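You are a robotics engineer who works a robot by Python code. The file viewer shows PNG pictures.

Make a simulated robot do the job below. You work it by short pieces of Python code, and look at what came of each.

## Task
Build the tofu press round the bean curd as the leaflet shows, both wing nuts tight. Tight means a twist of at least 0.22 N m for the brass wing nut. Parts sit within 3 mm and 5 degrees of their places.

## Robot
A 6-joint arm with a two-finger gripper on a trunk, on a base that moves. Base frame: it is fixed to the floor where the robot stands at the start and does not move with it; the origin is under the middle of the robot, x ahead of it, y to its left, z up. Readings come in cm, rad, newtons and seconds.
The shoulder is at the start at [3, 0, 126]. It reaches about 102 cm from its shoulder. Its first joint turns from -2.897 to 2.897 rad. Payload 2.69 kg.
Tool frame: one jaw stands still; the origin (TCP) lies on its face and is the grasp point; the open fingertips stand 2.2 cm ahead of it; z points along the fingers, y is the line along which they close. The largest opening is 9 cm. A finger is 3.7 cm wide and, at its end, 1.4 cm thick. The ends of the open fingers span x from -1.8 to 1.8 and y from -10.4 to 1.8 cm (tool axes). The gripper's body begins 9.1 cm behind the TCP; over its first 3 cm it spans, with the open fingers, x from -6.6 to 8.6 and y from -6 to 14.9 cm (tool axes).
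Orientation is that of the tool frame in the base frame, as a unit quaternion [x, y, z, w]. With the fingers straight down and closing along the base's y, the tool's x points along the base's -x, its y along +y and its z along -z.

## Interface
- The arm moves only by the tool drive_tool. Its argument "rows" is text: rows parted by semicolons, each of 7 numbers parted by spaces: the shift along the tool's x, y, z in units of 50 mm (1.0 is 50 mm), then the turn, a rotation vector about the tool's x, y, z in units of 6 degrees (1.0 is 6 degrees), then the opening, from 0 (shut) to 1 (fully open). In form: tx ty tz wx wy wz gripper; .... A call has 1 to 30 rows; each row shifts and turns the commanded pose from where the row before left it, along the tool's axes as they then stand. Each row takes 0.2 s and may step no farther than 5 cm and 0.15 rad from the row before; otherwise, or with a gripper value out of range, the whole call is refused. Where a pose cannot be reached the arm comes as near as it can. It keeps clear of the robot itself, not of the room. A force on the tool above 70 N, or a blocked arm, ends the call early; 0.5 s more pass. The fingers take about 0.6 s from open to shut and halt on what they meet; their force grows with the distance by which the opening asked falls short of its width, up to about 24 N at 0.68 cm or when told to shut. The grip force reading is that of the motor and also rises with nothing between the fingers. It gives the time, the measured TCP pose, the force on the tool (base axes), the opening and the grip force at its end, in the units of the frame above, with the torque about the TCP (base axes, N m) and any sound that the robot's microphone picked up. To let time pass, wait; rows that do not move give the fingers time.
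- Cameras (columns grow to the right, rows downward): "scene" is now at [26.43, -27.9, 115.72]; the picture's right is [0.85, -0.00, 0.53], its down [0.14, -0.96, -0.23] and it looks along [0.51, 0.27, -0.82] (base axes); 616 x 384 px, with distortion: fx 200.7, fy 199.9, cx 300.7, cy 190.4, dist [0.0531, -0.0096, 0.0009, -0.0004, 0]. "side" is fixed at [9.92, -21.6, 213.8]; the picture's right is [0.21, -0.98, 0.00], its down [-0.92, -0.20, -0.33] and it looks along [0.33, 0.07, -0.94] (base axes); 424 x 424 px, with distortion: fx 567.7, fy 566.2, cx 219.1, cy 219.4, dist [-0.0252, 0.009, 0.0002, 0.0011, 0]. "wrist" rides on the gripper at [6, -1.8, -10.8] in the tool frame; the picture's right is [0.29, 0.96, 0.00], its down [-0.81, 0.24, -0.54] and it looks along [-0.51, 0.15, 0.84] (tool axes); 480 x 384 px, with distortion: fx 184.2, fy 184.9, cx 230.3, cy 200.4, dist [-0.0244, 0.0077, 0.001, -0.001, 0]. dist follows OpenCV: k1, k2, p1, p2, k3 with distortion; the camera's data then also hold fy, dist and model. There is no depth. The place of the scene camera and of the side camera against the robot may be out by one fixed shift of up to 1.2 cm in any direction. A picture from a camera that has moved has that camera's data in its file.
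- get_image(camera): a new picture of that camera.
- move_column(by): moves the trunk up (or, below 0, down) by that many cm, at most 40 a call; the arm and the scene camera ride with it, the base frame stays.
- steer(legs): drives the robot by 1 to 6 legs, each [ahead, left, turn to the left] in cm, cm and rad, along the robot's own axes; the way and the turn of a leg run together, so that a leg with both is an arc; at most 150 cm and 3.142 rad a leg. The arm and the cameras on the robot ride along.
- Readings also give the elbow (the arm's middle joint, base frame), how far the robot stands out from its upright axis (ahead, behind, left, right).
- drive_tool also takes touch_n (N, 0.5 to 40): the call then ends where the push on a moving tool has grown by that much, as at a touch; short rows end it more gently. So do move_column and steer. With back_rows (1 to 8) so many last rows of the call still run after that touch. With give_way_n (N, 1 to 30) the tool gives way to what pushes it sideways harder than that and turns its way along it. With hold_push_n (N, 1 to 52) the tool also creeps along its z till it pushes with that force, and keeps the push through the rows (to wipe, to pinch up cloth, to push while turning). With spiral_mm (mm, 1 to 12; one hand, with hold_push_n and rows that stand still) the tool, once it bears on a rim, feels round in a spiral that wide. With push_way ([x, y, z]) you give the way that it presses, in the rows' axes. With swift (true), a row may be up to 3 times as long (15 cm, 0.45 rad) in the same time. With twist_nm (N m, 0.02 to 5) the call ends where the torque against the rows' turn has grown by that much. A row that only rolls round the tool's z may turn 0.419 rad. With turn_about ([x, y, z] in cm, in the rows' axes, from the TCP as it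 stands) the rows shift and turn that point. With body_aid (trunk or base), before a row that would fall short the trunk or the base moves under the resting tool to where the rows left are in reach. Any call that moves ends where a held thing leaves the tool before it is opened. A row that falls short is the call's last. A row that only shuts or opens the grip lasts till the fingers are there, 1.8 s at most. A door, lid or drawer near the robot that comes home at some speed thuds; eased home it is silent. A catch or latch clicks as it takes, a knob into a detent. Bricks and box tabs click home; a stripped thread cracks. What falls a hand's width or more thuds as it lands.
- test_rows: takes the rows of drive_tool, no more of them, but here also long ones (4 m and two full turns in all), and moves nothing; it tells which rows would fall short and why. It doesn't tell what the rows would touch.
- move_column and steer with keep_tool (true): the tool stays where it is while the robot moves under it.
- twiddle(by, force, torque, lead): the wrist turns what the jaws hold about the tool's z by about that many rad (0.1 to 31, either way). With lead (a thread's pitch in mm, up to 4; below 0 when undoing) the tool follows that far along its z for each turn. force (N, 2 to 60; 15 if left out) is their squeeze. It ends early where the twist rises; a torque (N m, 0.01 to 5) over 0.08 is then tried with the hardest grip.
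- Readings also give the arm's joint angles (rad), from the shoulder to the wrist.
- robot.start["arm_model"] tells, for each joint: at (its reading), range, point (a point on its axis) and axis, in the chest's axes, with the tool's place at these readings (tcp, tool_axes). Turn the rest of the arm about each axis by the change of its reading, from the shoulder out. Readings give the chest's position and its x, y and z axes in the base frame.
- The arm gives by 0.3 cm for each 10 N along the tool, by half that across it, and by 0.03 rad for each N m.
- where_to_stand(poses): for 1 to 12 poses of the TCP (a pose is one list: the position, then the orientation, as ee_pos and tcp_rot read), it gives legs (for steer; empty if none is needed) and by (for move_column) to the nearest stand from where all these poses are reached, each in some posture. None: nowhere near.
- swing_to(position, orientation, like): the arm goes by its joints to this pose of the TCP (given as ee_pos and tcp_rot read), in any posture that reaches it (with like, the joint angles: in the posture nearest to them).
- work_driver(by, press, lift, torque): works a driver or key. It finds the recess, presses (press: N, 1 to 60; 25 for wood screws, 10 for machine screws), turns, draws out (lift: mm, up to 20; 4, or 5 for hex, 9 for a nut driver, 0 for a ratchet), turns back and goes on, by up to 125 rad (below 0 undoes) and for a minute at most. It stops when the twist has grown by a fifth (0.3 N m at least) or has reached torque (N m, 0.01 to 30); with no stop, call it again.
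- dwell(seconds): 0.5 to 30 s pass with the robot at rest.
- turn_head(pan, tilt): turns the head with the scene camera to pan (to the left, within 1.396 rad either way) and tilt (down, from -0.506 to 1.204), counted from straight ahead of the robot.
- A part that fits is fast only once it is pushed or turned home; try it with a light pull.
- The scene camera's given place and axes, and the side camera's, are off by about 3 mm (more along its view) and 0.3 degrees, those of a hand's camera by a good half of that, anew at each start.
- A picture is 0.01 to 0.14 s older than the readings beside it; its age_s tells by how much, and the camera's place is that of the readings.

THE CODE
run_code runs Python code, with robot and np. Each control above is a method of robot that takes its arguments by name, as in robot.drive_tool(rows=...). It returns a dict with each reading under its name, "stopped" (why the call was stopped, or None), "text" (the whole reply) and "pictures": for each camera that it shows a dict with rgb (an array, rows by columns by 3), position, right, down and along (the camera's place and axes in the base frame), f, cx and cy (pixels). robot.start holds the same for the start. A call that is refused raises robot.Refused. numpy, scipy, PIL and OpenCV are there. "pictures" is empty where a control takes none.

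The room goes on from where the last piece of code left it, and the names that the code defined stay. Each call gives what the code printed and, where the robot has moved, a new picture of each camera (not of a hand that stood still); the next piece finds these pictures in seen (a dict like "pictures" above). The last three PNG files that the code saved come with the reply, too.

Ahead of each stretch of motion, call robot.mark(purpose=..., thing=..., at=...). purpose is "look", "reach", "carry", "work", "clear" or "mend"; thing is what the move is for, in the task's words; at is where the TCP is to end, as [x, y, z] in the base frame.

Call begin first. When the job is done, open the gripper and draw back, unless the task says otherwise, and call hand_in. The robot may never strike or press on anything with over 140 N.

Request:
begin()

```text
The code runs in /workdir/runs/start0.
t: 0.0
ee_pos: [21.65, -42.02, 107.15]
tcp_rot: [0.001, 1.0, 0.002, -0.001]
force: [0.2, -0.2, 0.6]
ft_torque: [0.02, 0.01, 0.03]
grip_width: 9.0
finger_force: 0.0
joint angles: [1.155, 0.471, 0.0, 2.093, 0.0, 0.576, -1.155]
elbow: [11.85, -20.06, 160.15]
trunk travel left (down, up): [-32.9, 21.1]
robot x, y, heading: [-0.08, 0.03, 0.002]
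stands out: [29.6, 27.0, 27.0, 52.8]
chest position: [0.01, -0.3, 125.92]
chest axes: [[1.0, 0.0, -0.0014], [0.0, 1.0, 0.0022], [0.0014, -0.0022, 1.0]]
head pan, tilt: [-0.559, -0.278]
at 0 s; pictures: scene, wrist, side
```

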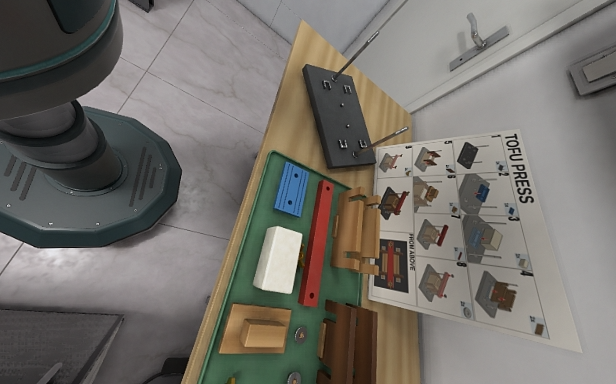

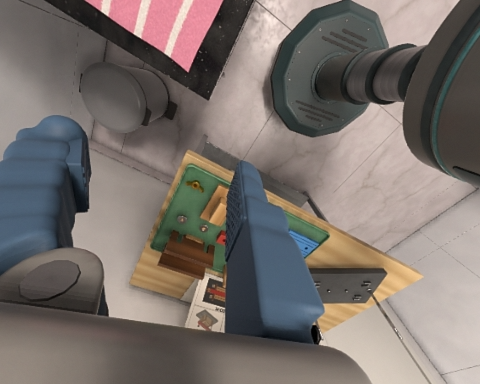

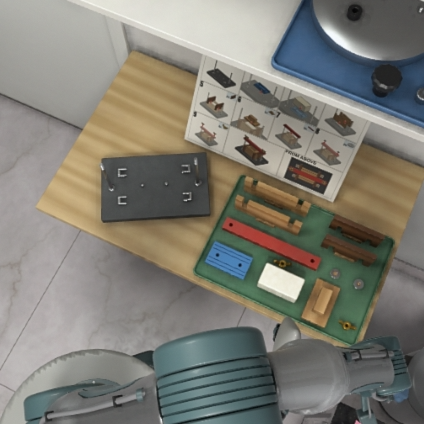

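```python
from PIL import Image
import cv2, json
st=robot.start
print(st.keys())
for k,v in st.items():
    if k not in('pictures','text'): print(k,v)
for c,p in st['pictures'].items():
    print(c,{k:v for k,v in p.items() if k!='rgb'})
def up(img,box,s,name,rot=0):
    im=Image.fromarray(img).crop(box)
    im=im.resize((int(im.width*s),int(im.height*s)),Image.BICUBIC)
    if rot: im=im.rotate(rot,expand=True)
    im.save(name)
up(st['pictures']['scene']['rgb'],(360,115,590,360),5,'a.png',90)
up(st['pictures']['side']['rgb'],(170,40,390,210),6,'b.png')
up(st['pictures']['side']['rgb'],(80,130,410,360),4,'c.png')
```

```text
dict_keys(['stopped', 'text', 't', 'ee_pos', 'tcp_rot', 'force', 'ft_torque', 'grip_width', 'finger_force', 'joint angles', 'elbow', 'trunk travel left (down, up)', 'robot x, y, heading', 'stands out', 'chest position', 'chest axes', 'head pan, tilt', 'pictures', 'arm_model'])
stopped None
t 0.0
ee_pos [21.65, -42.02, 107.15]
tcp_rot [0.001, 1.0, 0.002, -0.001]
force [0.2, -0.2, 0.6]
ft_torque [0.02, 0.01, 0.03]
grip_width 9.0
finger_force 0.0
joint angles [1.155, 0.471, 0.0, 2.093, 0.0, 0.576, -1.155]
elbow [11.85, -20.06, 160.15]
trunk travel left (down, up) [-32.9, 21.1]
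robot x, y, heading [-0.08, 0.03, 0.002]
stands out [29.6, 27.0, 27.0, 52.8]
chest position [0.01, -0.3, 125.92]
chest axes [[1.0, 0.0, -0.0014], [0.0, 1.0, 0.0022], [0.0014, -0.0022, 1.0]]
head pan, tilt [-0.559, -0.278]
arm_model {'at': [1.15576, 0.47176, 0.0, 2.09282, -0.00035, 0.57596, -1.15541], 'range': [[-2.86234, 2.86234], [-1.46608, 2.05949], [0.0, 0.0], [0.03491, 2.56563], [-2.86234, 2.86234], [-2.00713, 2.00713], [-3.00197, 3.00197]], 'point': [[2.85, 0.24, -17.24], [2.83, 0.28, 0.07], [5.04, -4.76, 10.92], [11.63, -19.73, 34.46], [15.62, -28.76, 26.6], [21.25, -41.52, 5.3], [21.26, -41.55, -1.7]], 'axis': [[0.0014, -0.0022, -1.0], [0.9151, 0.4033, 0.0004], [0.0, 0.0, 0.0], [0.9151, 0.4033, 0.0004], [0.2212, -0.5011, -0.8366], [0.9149, 0.4036, 0.0001], [0.0016, -0.0034, -1.0]], 'slides': [False, False, False, False, False, False, False], 'tcp': [21.29, -41.6, -18.5], 'tool_axes': [[-1.0, 0.0, -0.0016], [0.0, 1.0, -0.0034], [0.0016, -0.0034, -1.0]]}
scene {'position': array([ 26.43, -27.9 , 115.72]), 'right': array([ 8.484e-01, -6.000e-04,  5.293e-01]), 'down': array([ 0.1449, -0.9615, -0.2334]), 'along': array([ 0.5091,  0.2747, -0.8157]), 'f': 200.7, 'cx': 300.7, 'cy': 190.4, 'fy': 199.9, 'dist': array([ 0.0531, -0.0096,  0.0009, -0.0004,  0.    ]), 'model': 'radial', 'age_s': 0.021}
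wrist {'position': array([ 15.41, -44.04, 118.03]), 'right': array([-0.2876,  0.9577,  0.0016]), 'down': array([0.8086, 0.2419, 0.5365]), 'along': array([ 0.5134,  0.1556, -0.844 ]), 'f': 184.2, 'cx': 230.3, 'cy': 200.4, 'fy': 184.9, 'dist': array([-0.0244,  0.0077,  0.001 , -0.001 ,  0.    ]), 'model': 'radial', 'age_s': 0.032}
side {'position': array([  9.92, -21.6 , 213.8 ]), 'right': array([ 0.215 , -0.9766,  0.    ]), 'down': array([-0.9204, -0.2027, -0.3343]), 'along': array([ 0.3265,  0.0719, -0.9425]), 'f': 567.7, 'cx': 219.1, 'cy': 219.4, 'fy': 566.2, 'dist': array([-0.0252,  0.009 ,  0.0002,  0.0011,  0.    ]), 'model': 'radial', 'age_s': 0.025}
at 0 s; pictures: a.png, b.png, c.png
```

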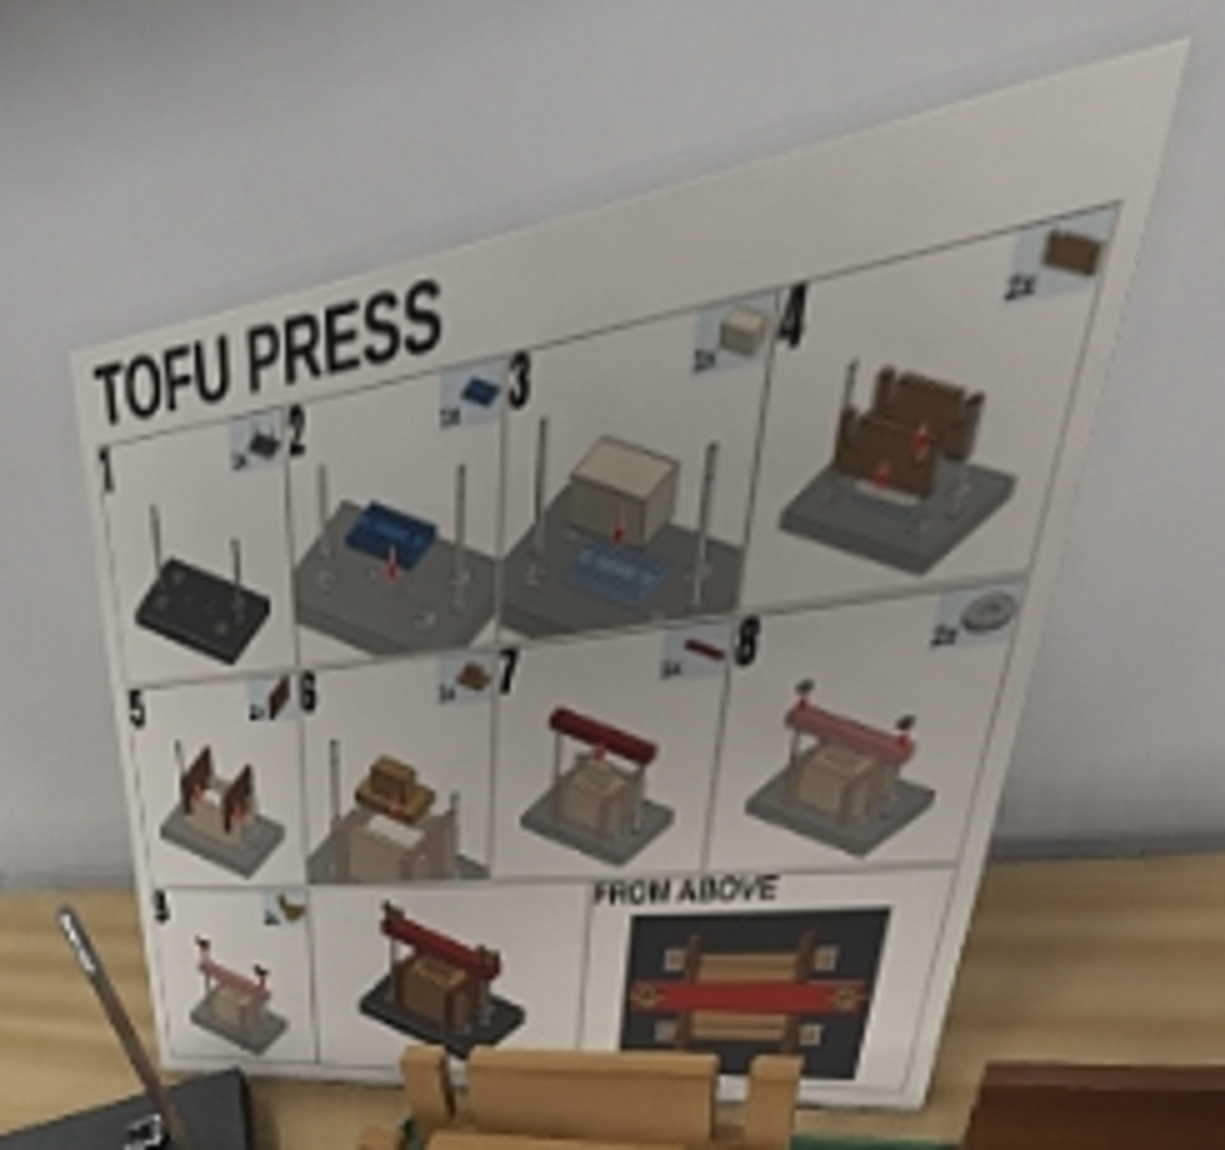

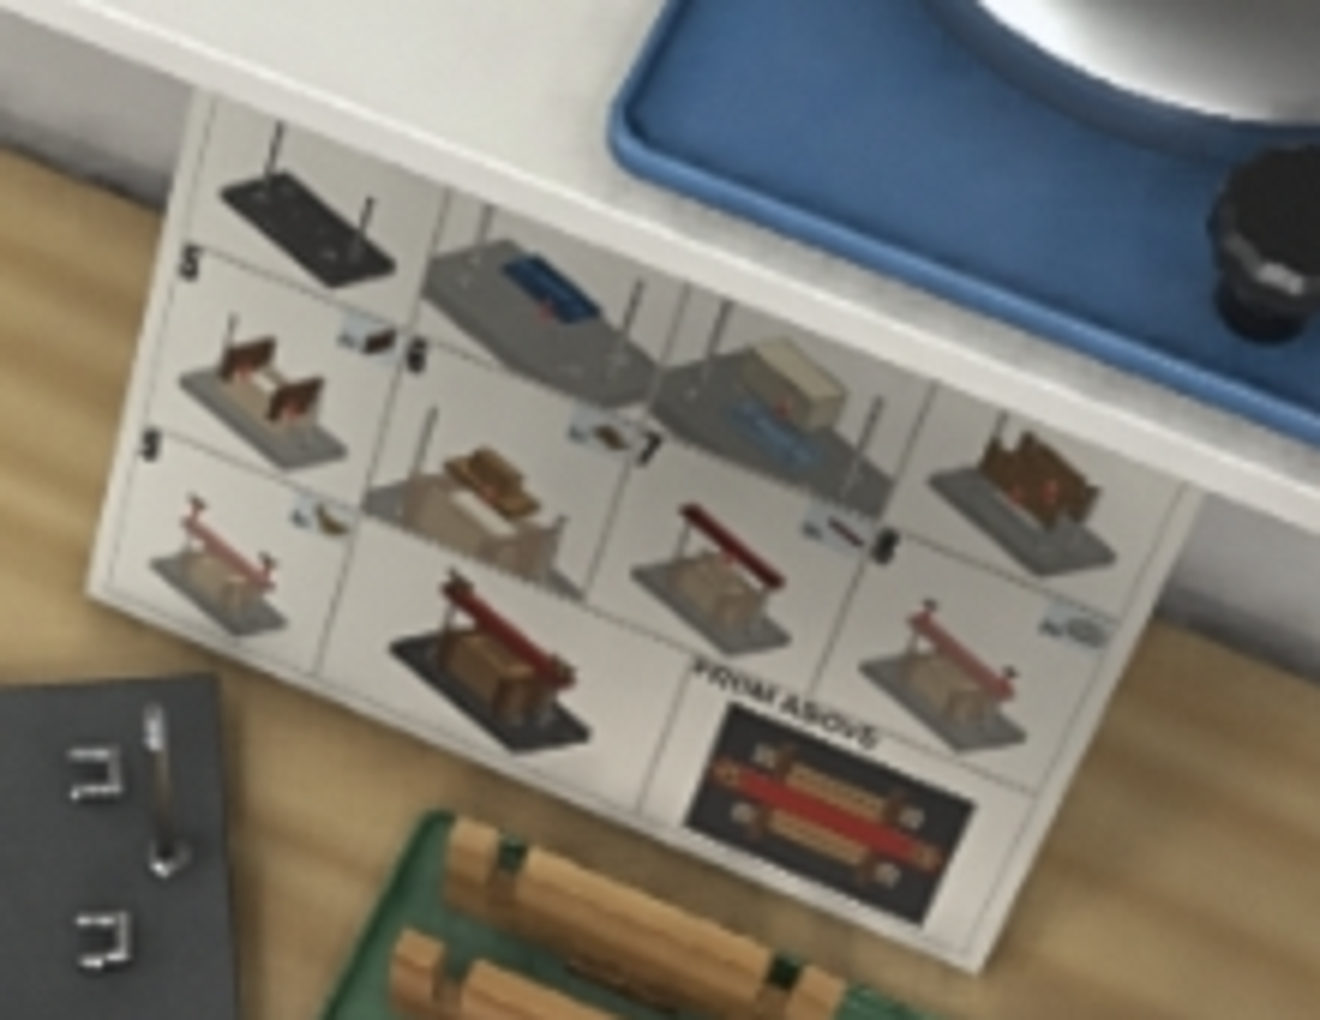

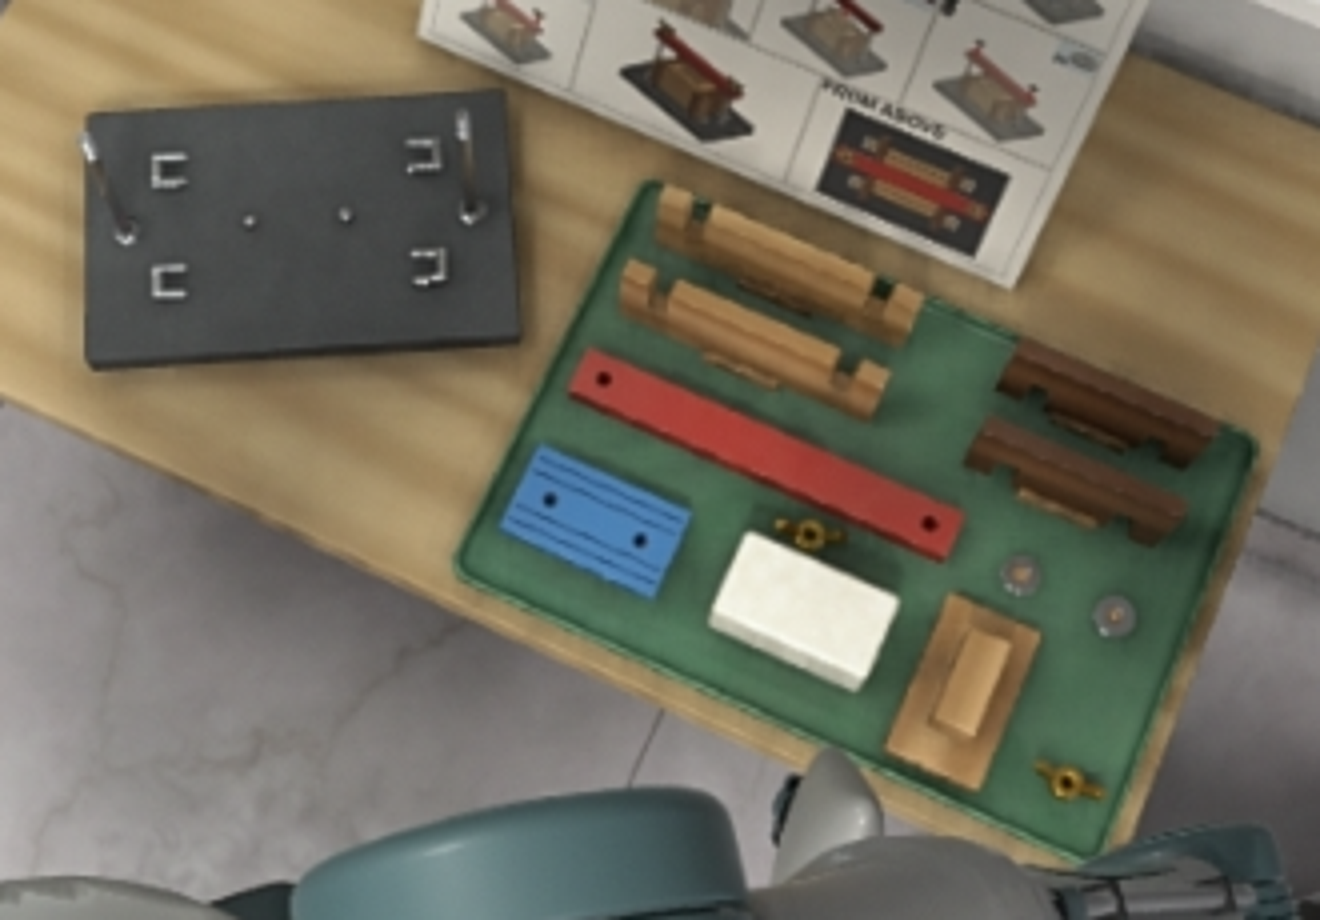

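```python
from scipy.spatial.transform import Rotation as Rot
from scipy.optimize import least_squares
def K(p): return np.array([[p['f'],0,p['cx']],[0,p['fy'],p['cy']],[0,0,1.]])
def Rc(p):
    M=np.array([p['right'],p['down'],p['along']],float)
    u,s,vt=np.linalg.svd(M); return u@vt
def proj(p,X):
    X=np.atleast_2d(np.array(X,float)); Y=(X-p['position'])@Rc(p).T
    x=Y[:,0]/Y[:,2]; y=Y[:,1]/Y[:,2]; k1,k2,p1,p2,k3=p['dist']
    r2=x*x+y*y; d=1+k1*r2+k2*r2*r2+k3*r2**3
    xd=x*d+2*p1*x*y+p2*(r2+2*x*x); yd=y*d+p1*(r2+2*y*y)+2*p2*x*y
    return np.stack([p['f']*xd+p['cx'],p['fy']*yd+p['cy']],1)
def ray(p,uv):
    uv=np.array(uv,float).reshape(-1,1,2)
    n=cv2.undistortPointsIter(uv,K(p),np.array(p['dist'],float),None,None,(cv2.TERM_CRITERIA_COUNT|cv2.TERM_CRITERIA_EPS,50,1e-9)).reshape(-1,2)
    d=np.c_[n,np.ones(len(n))]@Rc(p); return d/np.linalg.norm(d,axis=1,keepdims=True)
def onz(p,uv,z):
    d=ray(p,uv); t=(z-p['position'][2])/d[:,2]; return p['position']+d*t[:,None]
def tri(obs):
    A=np.zeros((3,3));b=np.zeros(3)
    for p,uv in obs:
        d=ray(p,uv)[0]; M=np.eye(3)-np.outer(d,d); A+=M;b+=M@p['position']
    X=np.linalg.solve(A,b)
    r=least_squares(lambda X:np.concatenate([proj(p,X)[0]-uv for p,uv in obs]),X)
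    return r.x,np.round(r.fun,1)
from PIL import ImageDraw
def zoom(p,box,s,name,step=10,pts=None,gain=1.0,lines=None):
    img=p['rgb'] if isinstance(p,dict) else p
    x0,y0,x1,y1=box
    a=np.clip(img[y0:y1,x0:x1].astype(float)*gain,0,255).astype(np.uint8)
    im=Image.fromarray(a).resize((int((x1-x0)*s),int((y1-y0)*s)),Image.BICUBIC)
    d=ImageDraw.Draw(im)
    T=lambda u,v:((u-x0+.5)*s,(v-y0+.5)*s)
    if step:
        for u in range((x0//step+1)*step,x1,step):
            X=T(u,0)[0]; d.line([X,0,X,8],fill=(255,255,0)); d.text((X-8,9),str(u),fill=(255,255,0))
        for v in range((y0//step+1)*step,y1,step):
            Y=T(0,v)[1]; d.line([0,Y,8,Y],fill=(255,255,0)); d.text((10,Y-5),str(v),fill=(255,255,0))
    if pts is not None:
        for u,v in pts:
            X,Y=T(u,v); d.line([X-4,Y,X+4,Y],fill=(0,255,255)); d.line([X,Y-4,X,Y+4],fill=(0,255,255))
    if lines is not None:
        for L in lines:
            d.line([T(u,v) for u,v in L],fill=(255,0,255))
    im.save(name)
def avg(cam,n=6):
    ps=[robot.get_image(camera=cam)['pictures'][cam] for i in range(n)]
    p=dict(ps[-1]); p['rgb']=np.mean([q['rgb'].astype(float) for q in ps],0).round().astype(np.uint8)
    print(cam,'noise',np.std(ps[0]['rgb'].astype(float)-ps[1]['rgb']))
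    return p
S0=avg('scene');D0=avg('side');W0=avg('wrist')
zoom(S0,(280,20,420,180),7,'a.png',gain=1.3)
zoom(S0,(205,145,395,384),5,'b.png',gain=1.3)
zoom(W0,(120,130,430,345),4,'c.png',gain=1.2)
```

```text
scene noise 1.0820712991977715
side noise 1.0840921321414334
wrist noise 4.636702435433293
at 0 s; pictures: a.png, b.png, c.png
```

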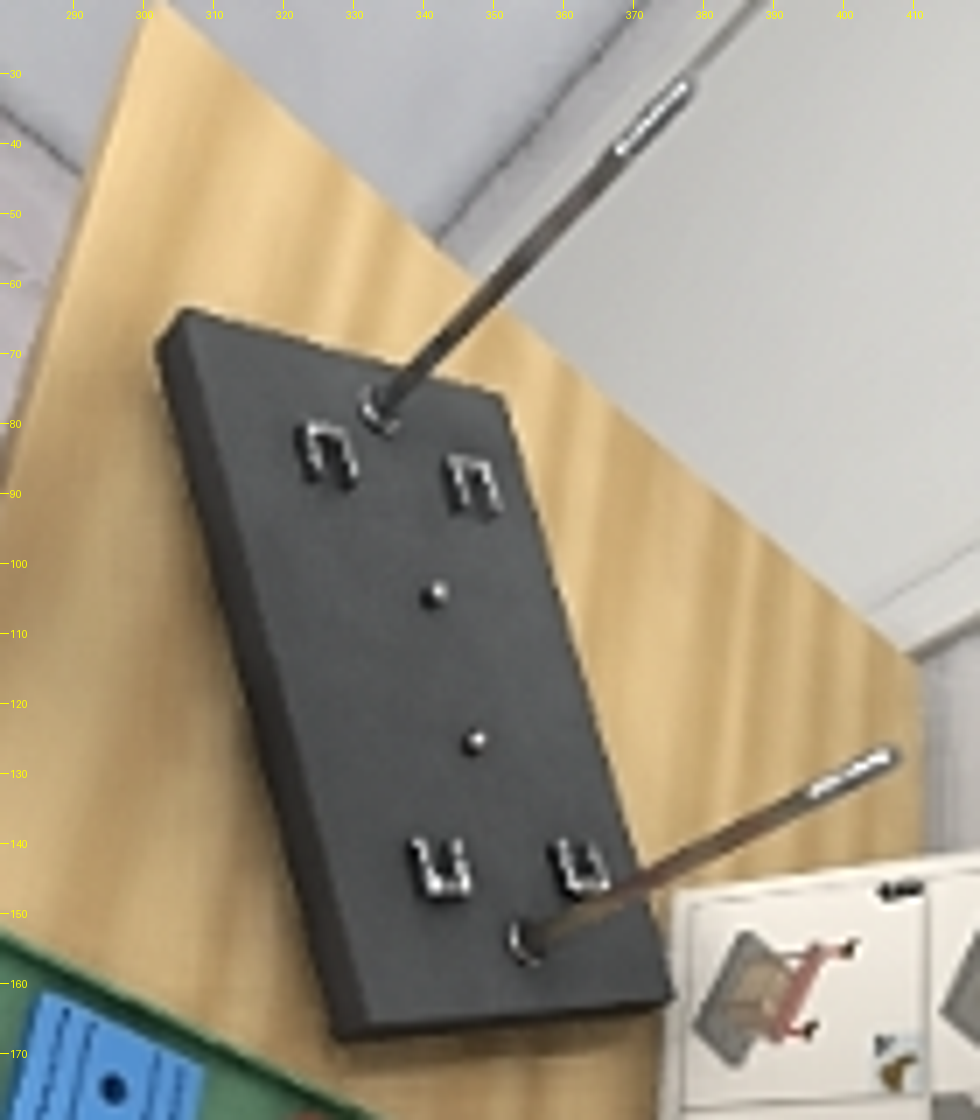

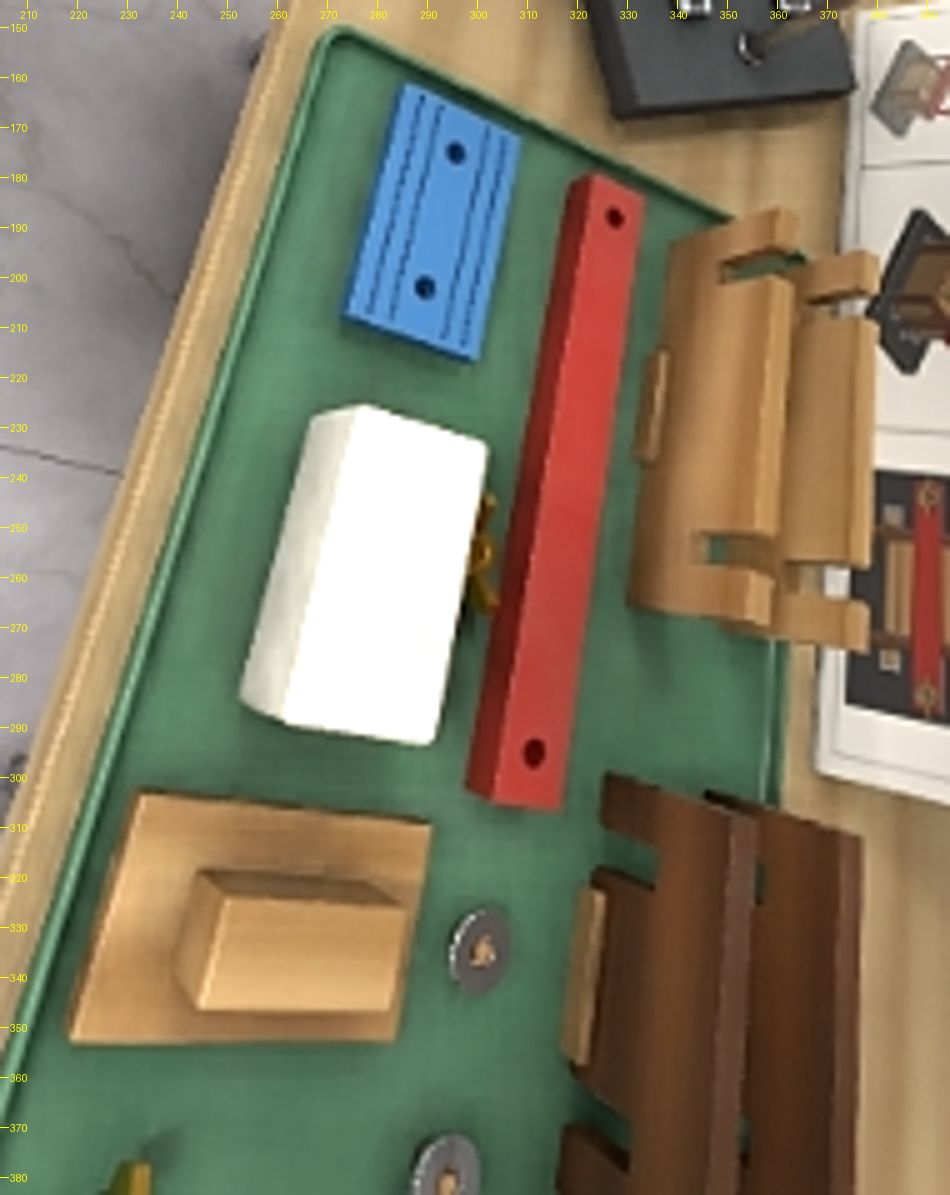

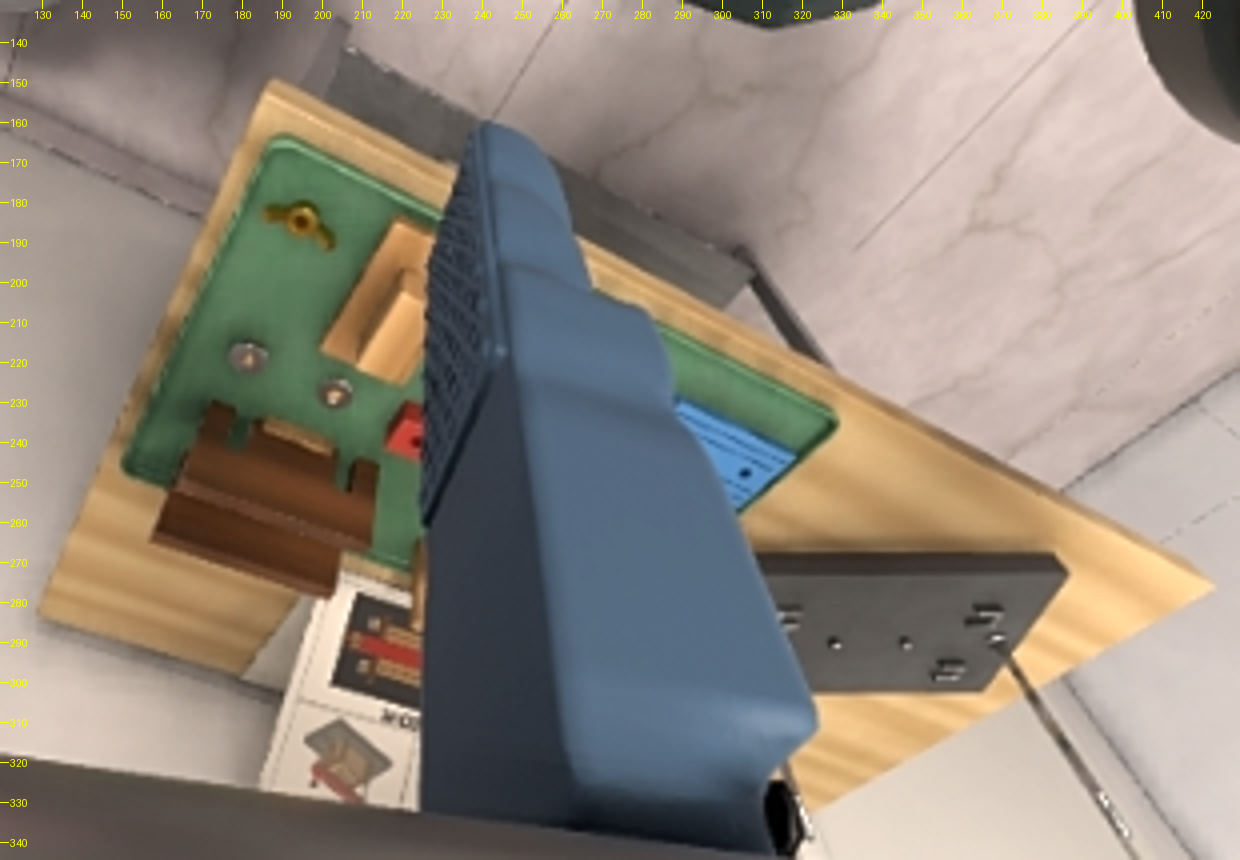

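```python
zoom(D0,(92,140,222,232),9,'a.png',gain=1.2)
zoom(D0,(190,168,330,310),8,'b.png',gain=1.1)
zoom(D0,(290,205,405,345),8,'c.png',gain=1.3)
```

```text
at 0 s; pictures: a.png, b.png, c.png
```

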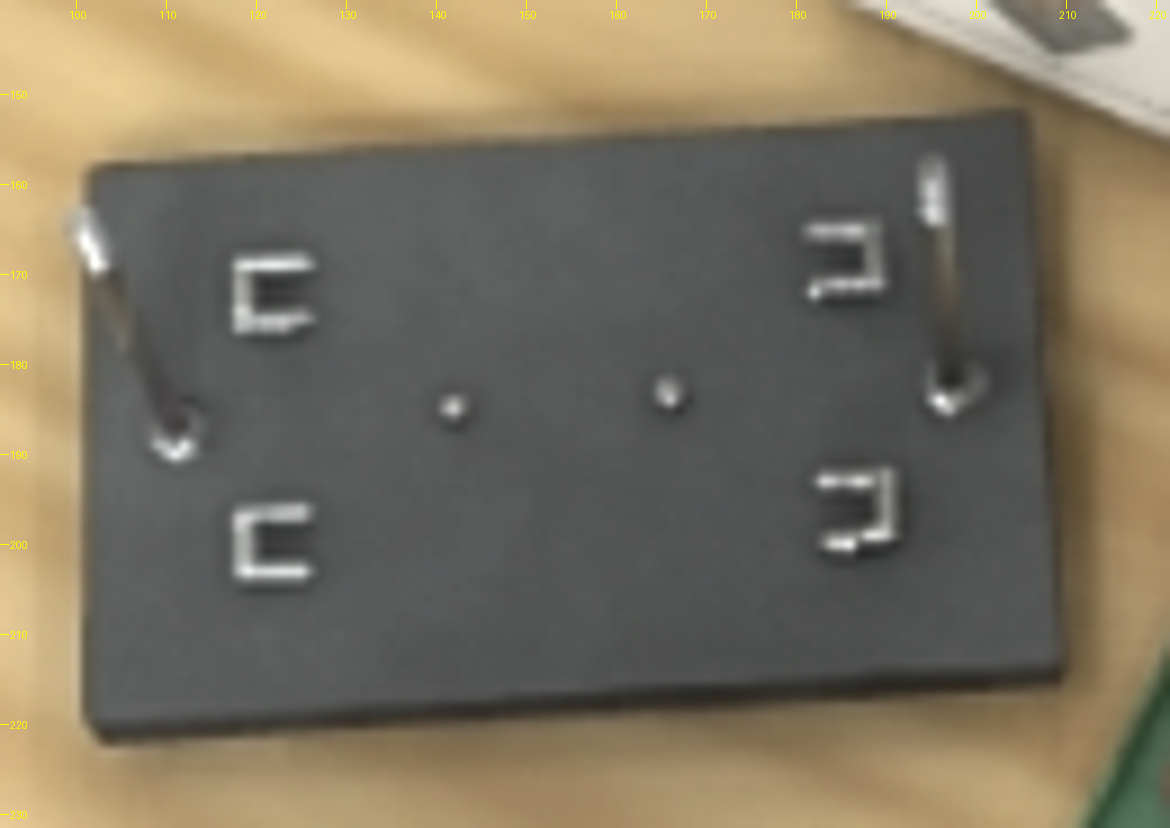

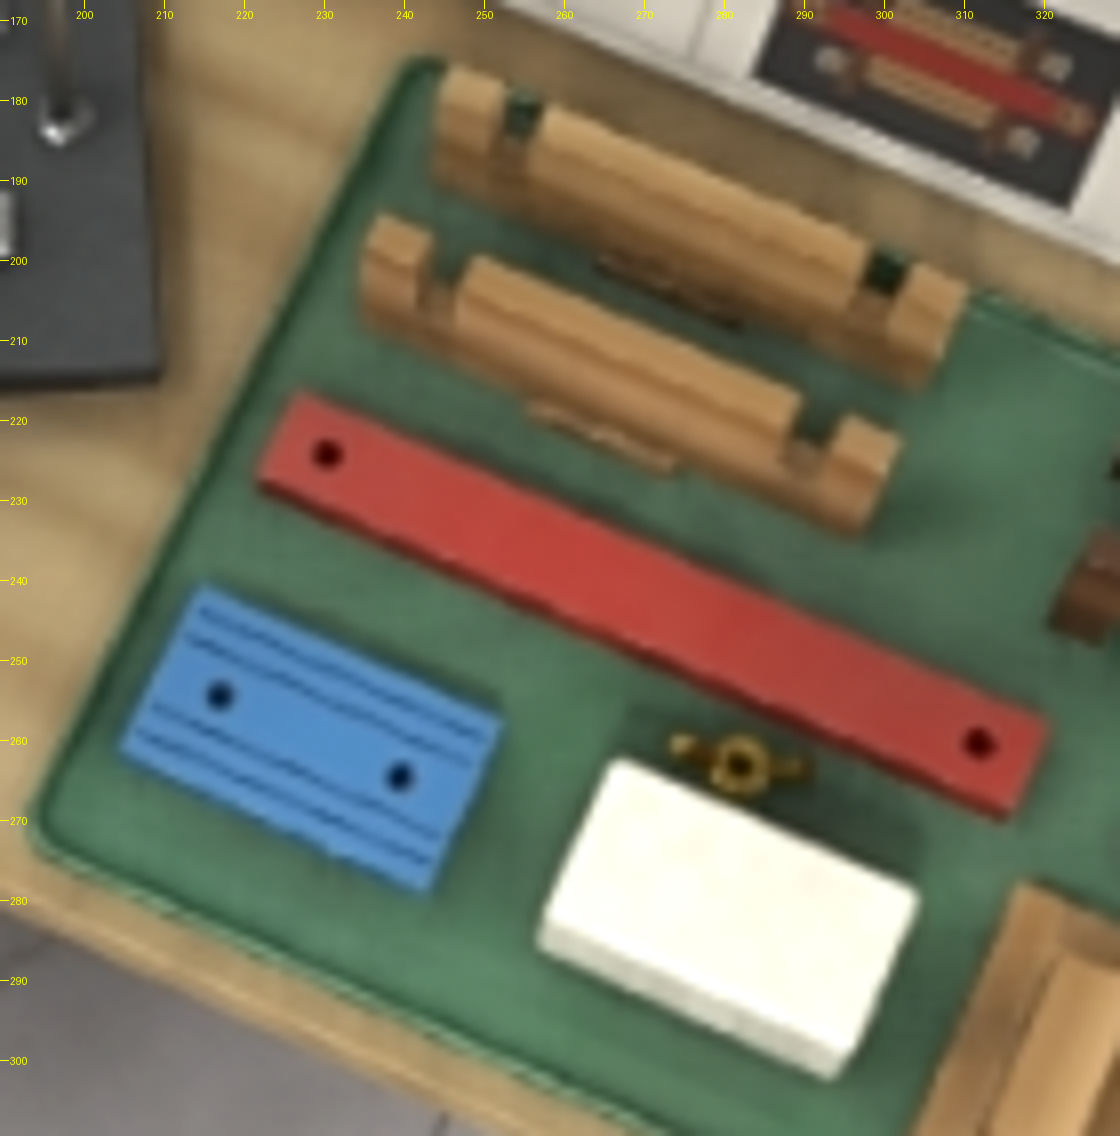

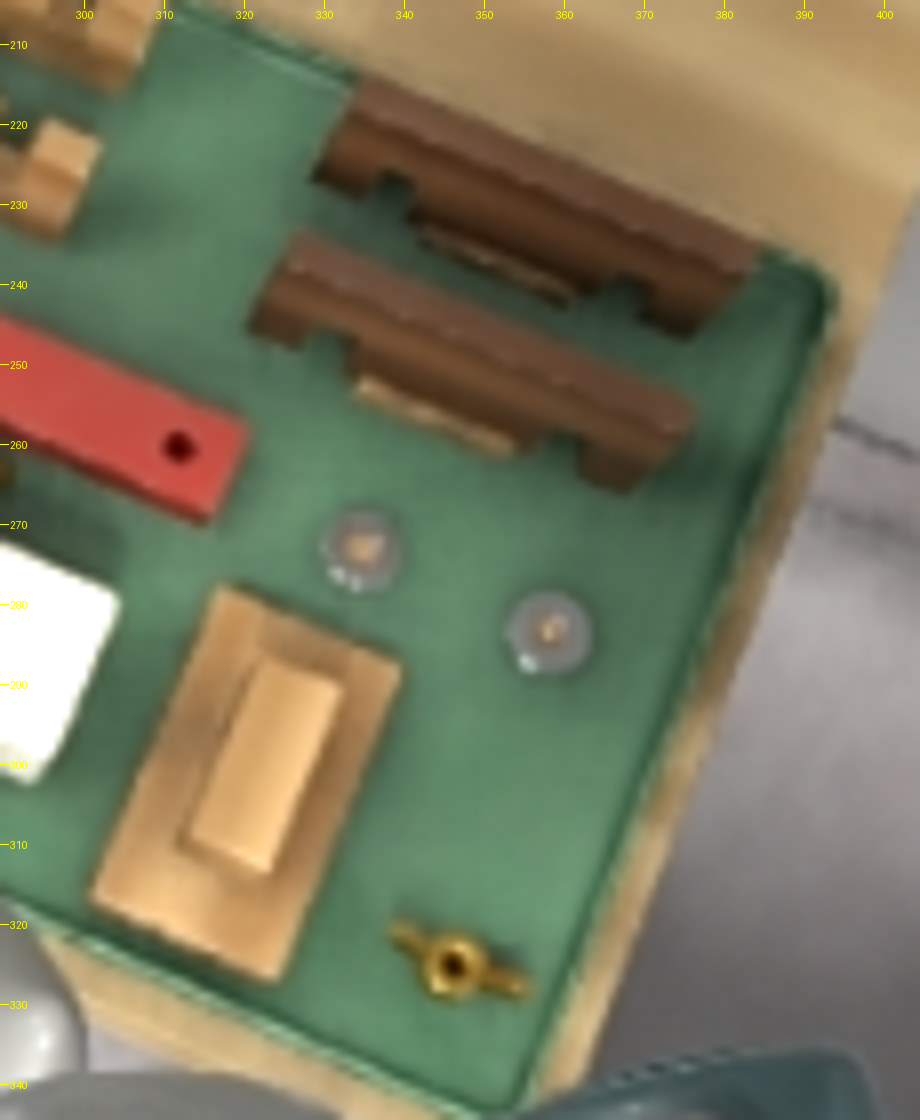

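```python
def Z(x0,y0,s): return lambda X,Y:np.array([X/s+x0-.5,Y/s+y0-.5])
da,db,dc=Z(92,140,9),Z(190,168,8),Z(290,205,8)
sa,sb=Z(280,20,7),Z(205,145,5); wa=Z(120,130,4)
P={
'base_FL':dict(d=da(84,716),s=sa(185,309),w=wa(1070,573)),
'base_BL':dict(d=da(88,165),s=sa(503,396),w=wa(983,691)),
'base_BR':dict(d=da(1028,110),s=sa(674,997)),
'base_FR':dict(d=da(1066,662),s=sa(366,1023)),
'pinL':dict(d=da(453,407),s=sa(436,594),w=wa(906,644)),
'pinR':dict(d=da(669,393),s=sa(475,741),w=wa(835,644)),
'rodLtop':dict(d=da(82,215),s=sa(688,84),w=wa(1128,836)),
'rodRtop':dict(d=da(932,165),s=sa(893,755)),
'rodLbot':dict(d=da(177,432),s=sa(380,411),w=wa(996,640)),
'rodRbot':dict(d=da(954,385),s=sa(528,941)),
'blueH1':dict(d=db(220,696),s=sb(456,153),w=wa(745,473)),
'blueH2':dict(d=db(400,777),s=sb(425,288)),
'blue_c1':dict(d=db(118,750),s=sb(405,83),w=wa(795,454)),
'blue_c2':dict(d=db(201,583),s=sb(522,138)),
'blue_c3':dict(d=db(504,720),s=sb(477,362)),
'blue_c4':dict(d=db(427,892),s=sb(345,316)),
'redH1':dict(d=db(327,454),s=sb(615,217)),
'redH2':dict(d=db(979,744),s=sb(534,753),w=wa(417,441)),
'curd1':dict(d=db(615,757),s=sb(490,443)),
'curd2':dict(d=db(921,894),s=sb(436,745)),
'curd3':dict(d=db(848,1052),s=sb(286,724)),
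'curd4':dict(d=db(541,918),s=sb(362,403)),
'wash1':dict(d=dc(362,549),s=sb(481,951),w=wa(335,394)),
'wash2':dict(d=dc(549,632),w=wa(248,357),s=sb(447,1182)),
'nut2':dict(d=dc(453,965),w=wa(301,221)),
'fol1':dict(d=dc(220,583),s=sb(433,825)),
'fol2':dict(d=dc(403,667),s=sb(396,1041),w=wa(322,351)),
'fol3':dict(d=dc(276,982),s=sb(68,1041),w=wa(398,218)),
'fol4':dict(d=dc(90,893),s=sb(140,792)),
'folh1':dict(d=dc(266,655),s=sb(406,906)),
'folh2':dict(d=dc(342,683),s=sb(388,1008)),
'folh3':dict(d=dc(268,873),s=sb(199,1008)),
'folh4':dict(d=dc(193,838),s=sb(226,895)),
}
cams=dict(d=D0,s=S0,w=W0)
for k,o in P.items():
    X,r=tri([(cams[c],uv) for c,uv in o.items() if c!='w'] if len(o)>2 else [(cams[c],uv) for c,uv in o.items()])
    s=f"{k:9s} {np.round(X,2)} {r}"
    if len(o)>2: s+=f"  wres {np.round(proj(W0,X)[0]-o['w'],1)}"
    print(s)
```

```text
base_FL   [49.24 17.03 81.98] [-0.3  0.5  0.6  0.3]  wres [-2.9  0.1]
base_BL   [65.36 21.63 82.11] [-0.3  0.3  0.4  0.3]  wres [-2.3  0.1]
base_BR   [73.03 -4.14 81.75] [-0.1  0.   0.1  0.1]
base_FR   [56.85 -8.82 81.38] [-0.5  0.3  0.3  0.4]
pinL      [60.22  9.37 82.54] [-0.1  0.1  0.1  0.1]  wres [-2.4 -0.2]
pinR      [61.98  3.63 82.39] [-0.2  0.1  0.2  0.2]  wres [-2.5 -0.4]
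rodLtop   [57.89 16.68 96.47] [-0.4  0.4  0.5  0.3]  wres [-3.8 -0.5]
rodRtop   [64.09 -4.07 96.29] [ 0.1 -0.1 -0.1 -0.1]
rodLbot   [57.86 16.71 82.49] [-0.1  0.1  0.2  0.1]  wres [-2.3  0.1]
rodRbot   [64.   -4.14 82.37] [ 0.1 -0.  -0.  -0.1]
blueH1    [ 47.01 -12.89  80.75] [-0.1  0.1  0.1  0.1]  wres [-3.3 -1.5]
blueH2    [ 45.93 -18.8   80.05] [ 0.2 -0.1 -0.1 -0.1]
blue_c1   [ 44.62 -10.18  80.61] [-0.4  0.4  0.4  0.3]  wres [-3.4 -1. ]
blue_c2   [ 50.37 -11.55  80.86] [-0.1  0.   0.1  0.1]
blue_c3   [ 48.41 -21.62  80.09] [ 0.6 -0.2 -0.2 -0.5]
blue_c4   [ 42.68 -20.26  79.5 ] [-0.1  0.1  0.1  0.1]
redH1     [ 55.24 -14.53  81.22] [ 0.2 -0.1 -0.1 -0.2]
redH2     [ 50.08 -36.02  81.63] [ 1.6  0.9  0.4 -1.2]  wres [-2.2 -0.5]
curd1     [ 47.12 -25.14  83.13] [ 0.9 -0.1 -0.2 -0.6]
curd2     [ 44.43 -34.8   84.22] [ 1.5  0.9  0.4 -1. ]
curd3     [ 39.24 -33.64  84.3 ] [ 2.   1.5  0.6 -1.3]
curd4     [ 41.99 -23.91  82.64] [ 0.8 -0.3 -0.3 -0.5]
wash1     [ 48.09 -41.91  81.27] [ 1.4  1.6  0.8 -1.1]  wres [-1.3  0.1]
wash2     [ 46.55 -47.54  81.74] [ 1.   1.8  1.  -0.7]  wres [-0.6  1.2]
nut2      [ 36.91 -46.21  79.82] [-0.1  0.  -0.1  0. ]
fol1      [ 46.32 -38.    80.88] [ 1.6  1.4  0.7 -1.2]
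fol2      [ 44.54 -43.46  81.93] [ 1.1  1.8  0.9 -0.8]  wres [-1.6  0.7]
fol3      [ 34.27 -40.81  83.09] [-0.   1.9  1.  -0.1]  wres [0.2 3.8]
fol4      [ 35.86 -35.53  81.86] [ 0.9  2.2  1.1 -0.7]
folh1     [ 43.59 -39.15  84.06] [ 1.2  1.4  0.7 -0.8]
folh2     [ 42.98 -41.49  84.33] [ 1.4  2.2  1.1 -0.9]
folh3     [ 36.85 -39.87  85.51] [ 0.5  1.8  0.9 -0.4]
folh4     [ 37.68 -37.78  84.55] [ 0.7  1.5  0.7 -0.5]
at 0 s; pictures: none, as the robot has not moved
```

```python
robot.mark(purpose="look",thing="shelf above the table",at=[21.65,-42.02,107.15])
r=robot.turn_head(pan=-1.3,tilt=-0.278)
print(r['text'])
S1=avg('scene',3)
print({k:v for k,v in S1.items() if k!='rgb'})
zoom(S1,(0,0,616,384),2,'a.png',step=40)
```

```text
t: 1.5
ee_pos: [21.66, -42.03, 107.12]
tcp_rot: [0.001, 1.0, 0.002, -0.001]
force: [-0.6, -0.6, -1.0]
ft_torque: [0.0, -0.01, 0.04]
grip_width: 9.0
finger_force: 0.0
joint angles: [1.155, 0.473, 0.0, 2.091, -0.002, 0.578, -1.154]
elbow: [11.85, -20.06, 160.15]
trunk travel left (down, up): [-32.9, 21.1]
robot x, y, heading: [-0.08, 0.03, 0.002]
stands out: [30.4, 27.0, 27.0, 52.8]
chest position: [0.01, -0.3, 125.92]
chest axes: [[1.0, 0.0, -0.0014], [0.0, 1.0, 0.0022], [0.0014, -0.0022, 1.0]]
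head pan, tilt: [-1.3, -0.278]
scene noise 1.082974703327702
{'position': array([ 30.41, -27.93, 120.98]), 'right': array([ 0.27  , -0.0021,  0.9628]), 'down': array([ 0.2636, -0.9616, -0.076 ]), 'along': array([ 0.9261,  0.2743, -0.2591]), 'f': 200.7, 'cx': 300.7, 'cy': 190.4, 'fy': 199.9, 'dist': array([ 0.0531, -0.0096,  0.0009, -0.0004,  0.    ]), 'model': 'radial', 'age_s': 0.045}
at 1 s; pictures: scene, wrist, side, a.png
```

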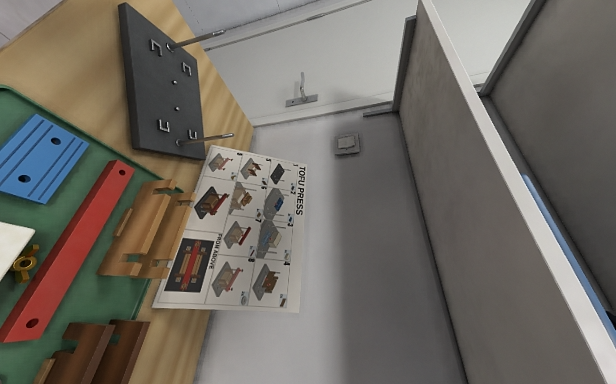

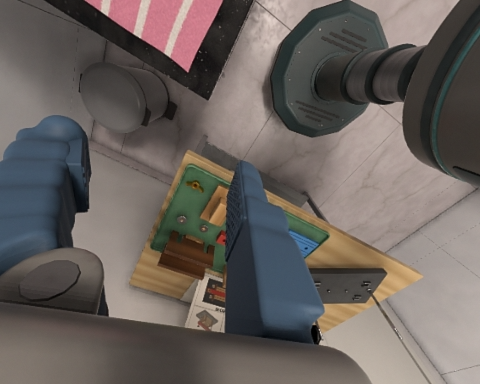

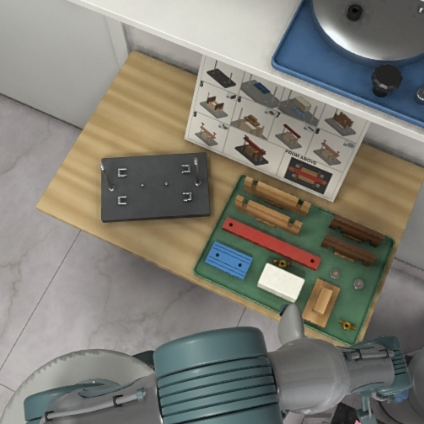

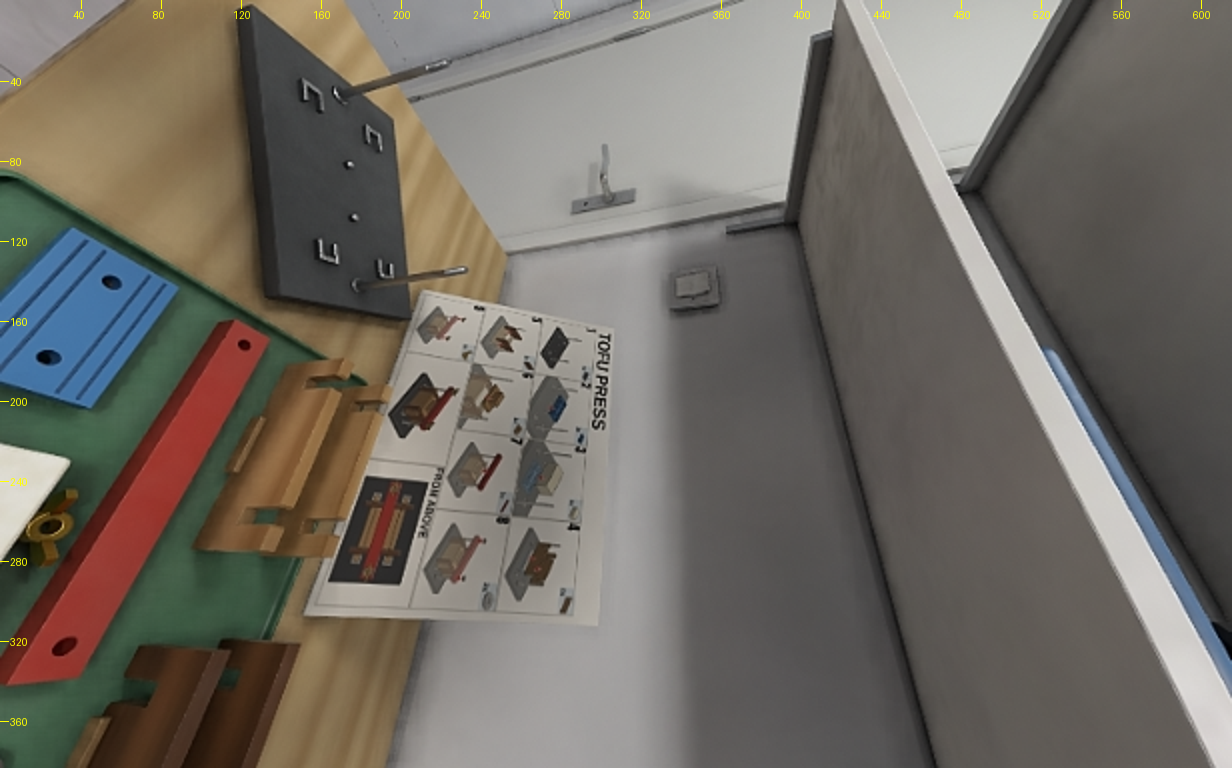

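```python
def plane(p,a,b):
    d=ray(p,[a,b]); n=np.cross(d[0],d[1]); return n/np.linalg.norm(n),p['position']
zoom(D0,(0,0,424,212),3,'c.png',step=20)
n,o=plane(D0,(170+0/6,40+28/6),(170+1320/6,40+532/6))
for uv in [(418,8),(500,172),(607,384)]:
    d=ray(S1,uv)[0]; t=((o-S1['position'])@n)/(d@n); print('front lower edge',np.round(S1['position']+t*d,1))
# leaflet rectification
def rect(p,quad,W,H,name,gain=1.3):
    und=cv2.undistortPoints(np.array(quad,float).reshape(-1,1,2),K(p),np.array(p['dist'],float)).reshape(-1,2)
    Hm=cv2.getPerspectiveTransform(np.float32([[0,0],[W,0],[W,H],[0,H]]),np.float32(und))
    g=np.stack(np.meshgrid(np.arange(W),np.arange(H)),-1).reshape(-1,1,2).astype(np.float32)
    nn=cv2.perspectiveTransform(g,Hm).reshape(-1,2)
    X=p['position']+np.c_[nn,np.ones(len(nn))]@Rc(p)
    uv=proj(p,X).reshape(H,W,2).astype(np.float32)
    im=cv2.remap(p['rgb'],uv[...,0],uv[...,1],cv2.INTER_CUBIC)
    Image.fromarray(np.clip(im*gain,0,255).astype(np.uint8)).save(name)
rect(S0,[(520,129),(582,352),(368,299),(375,147)],1400,1200,'a.png',1.4)
zoom(S1,(0,0,240,384),4,'b.png',step=20,gain=1.3)
```

```text
front lower edge [ 69.4  23.4 137. ]
front lower edge [ 59.9 -18.8 138. ]
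front lower edge [ 55.9 -37.7 138.1]
at 1 s; pictures: c.png, a.png, b.png
```

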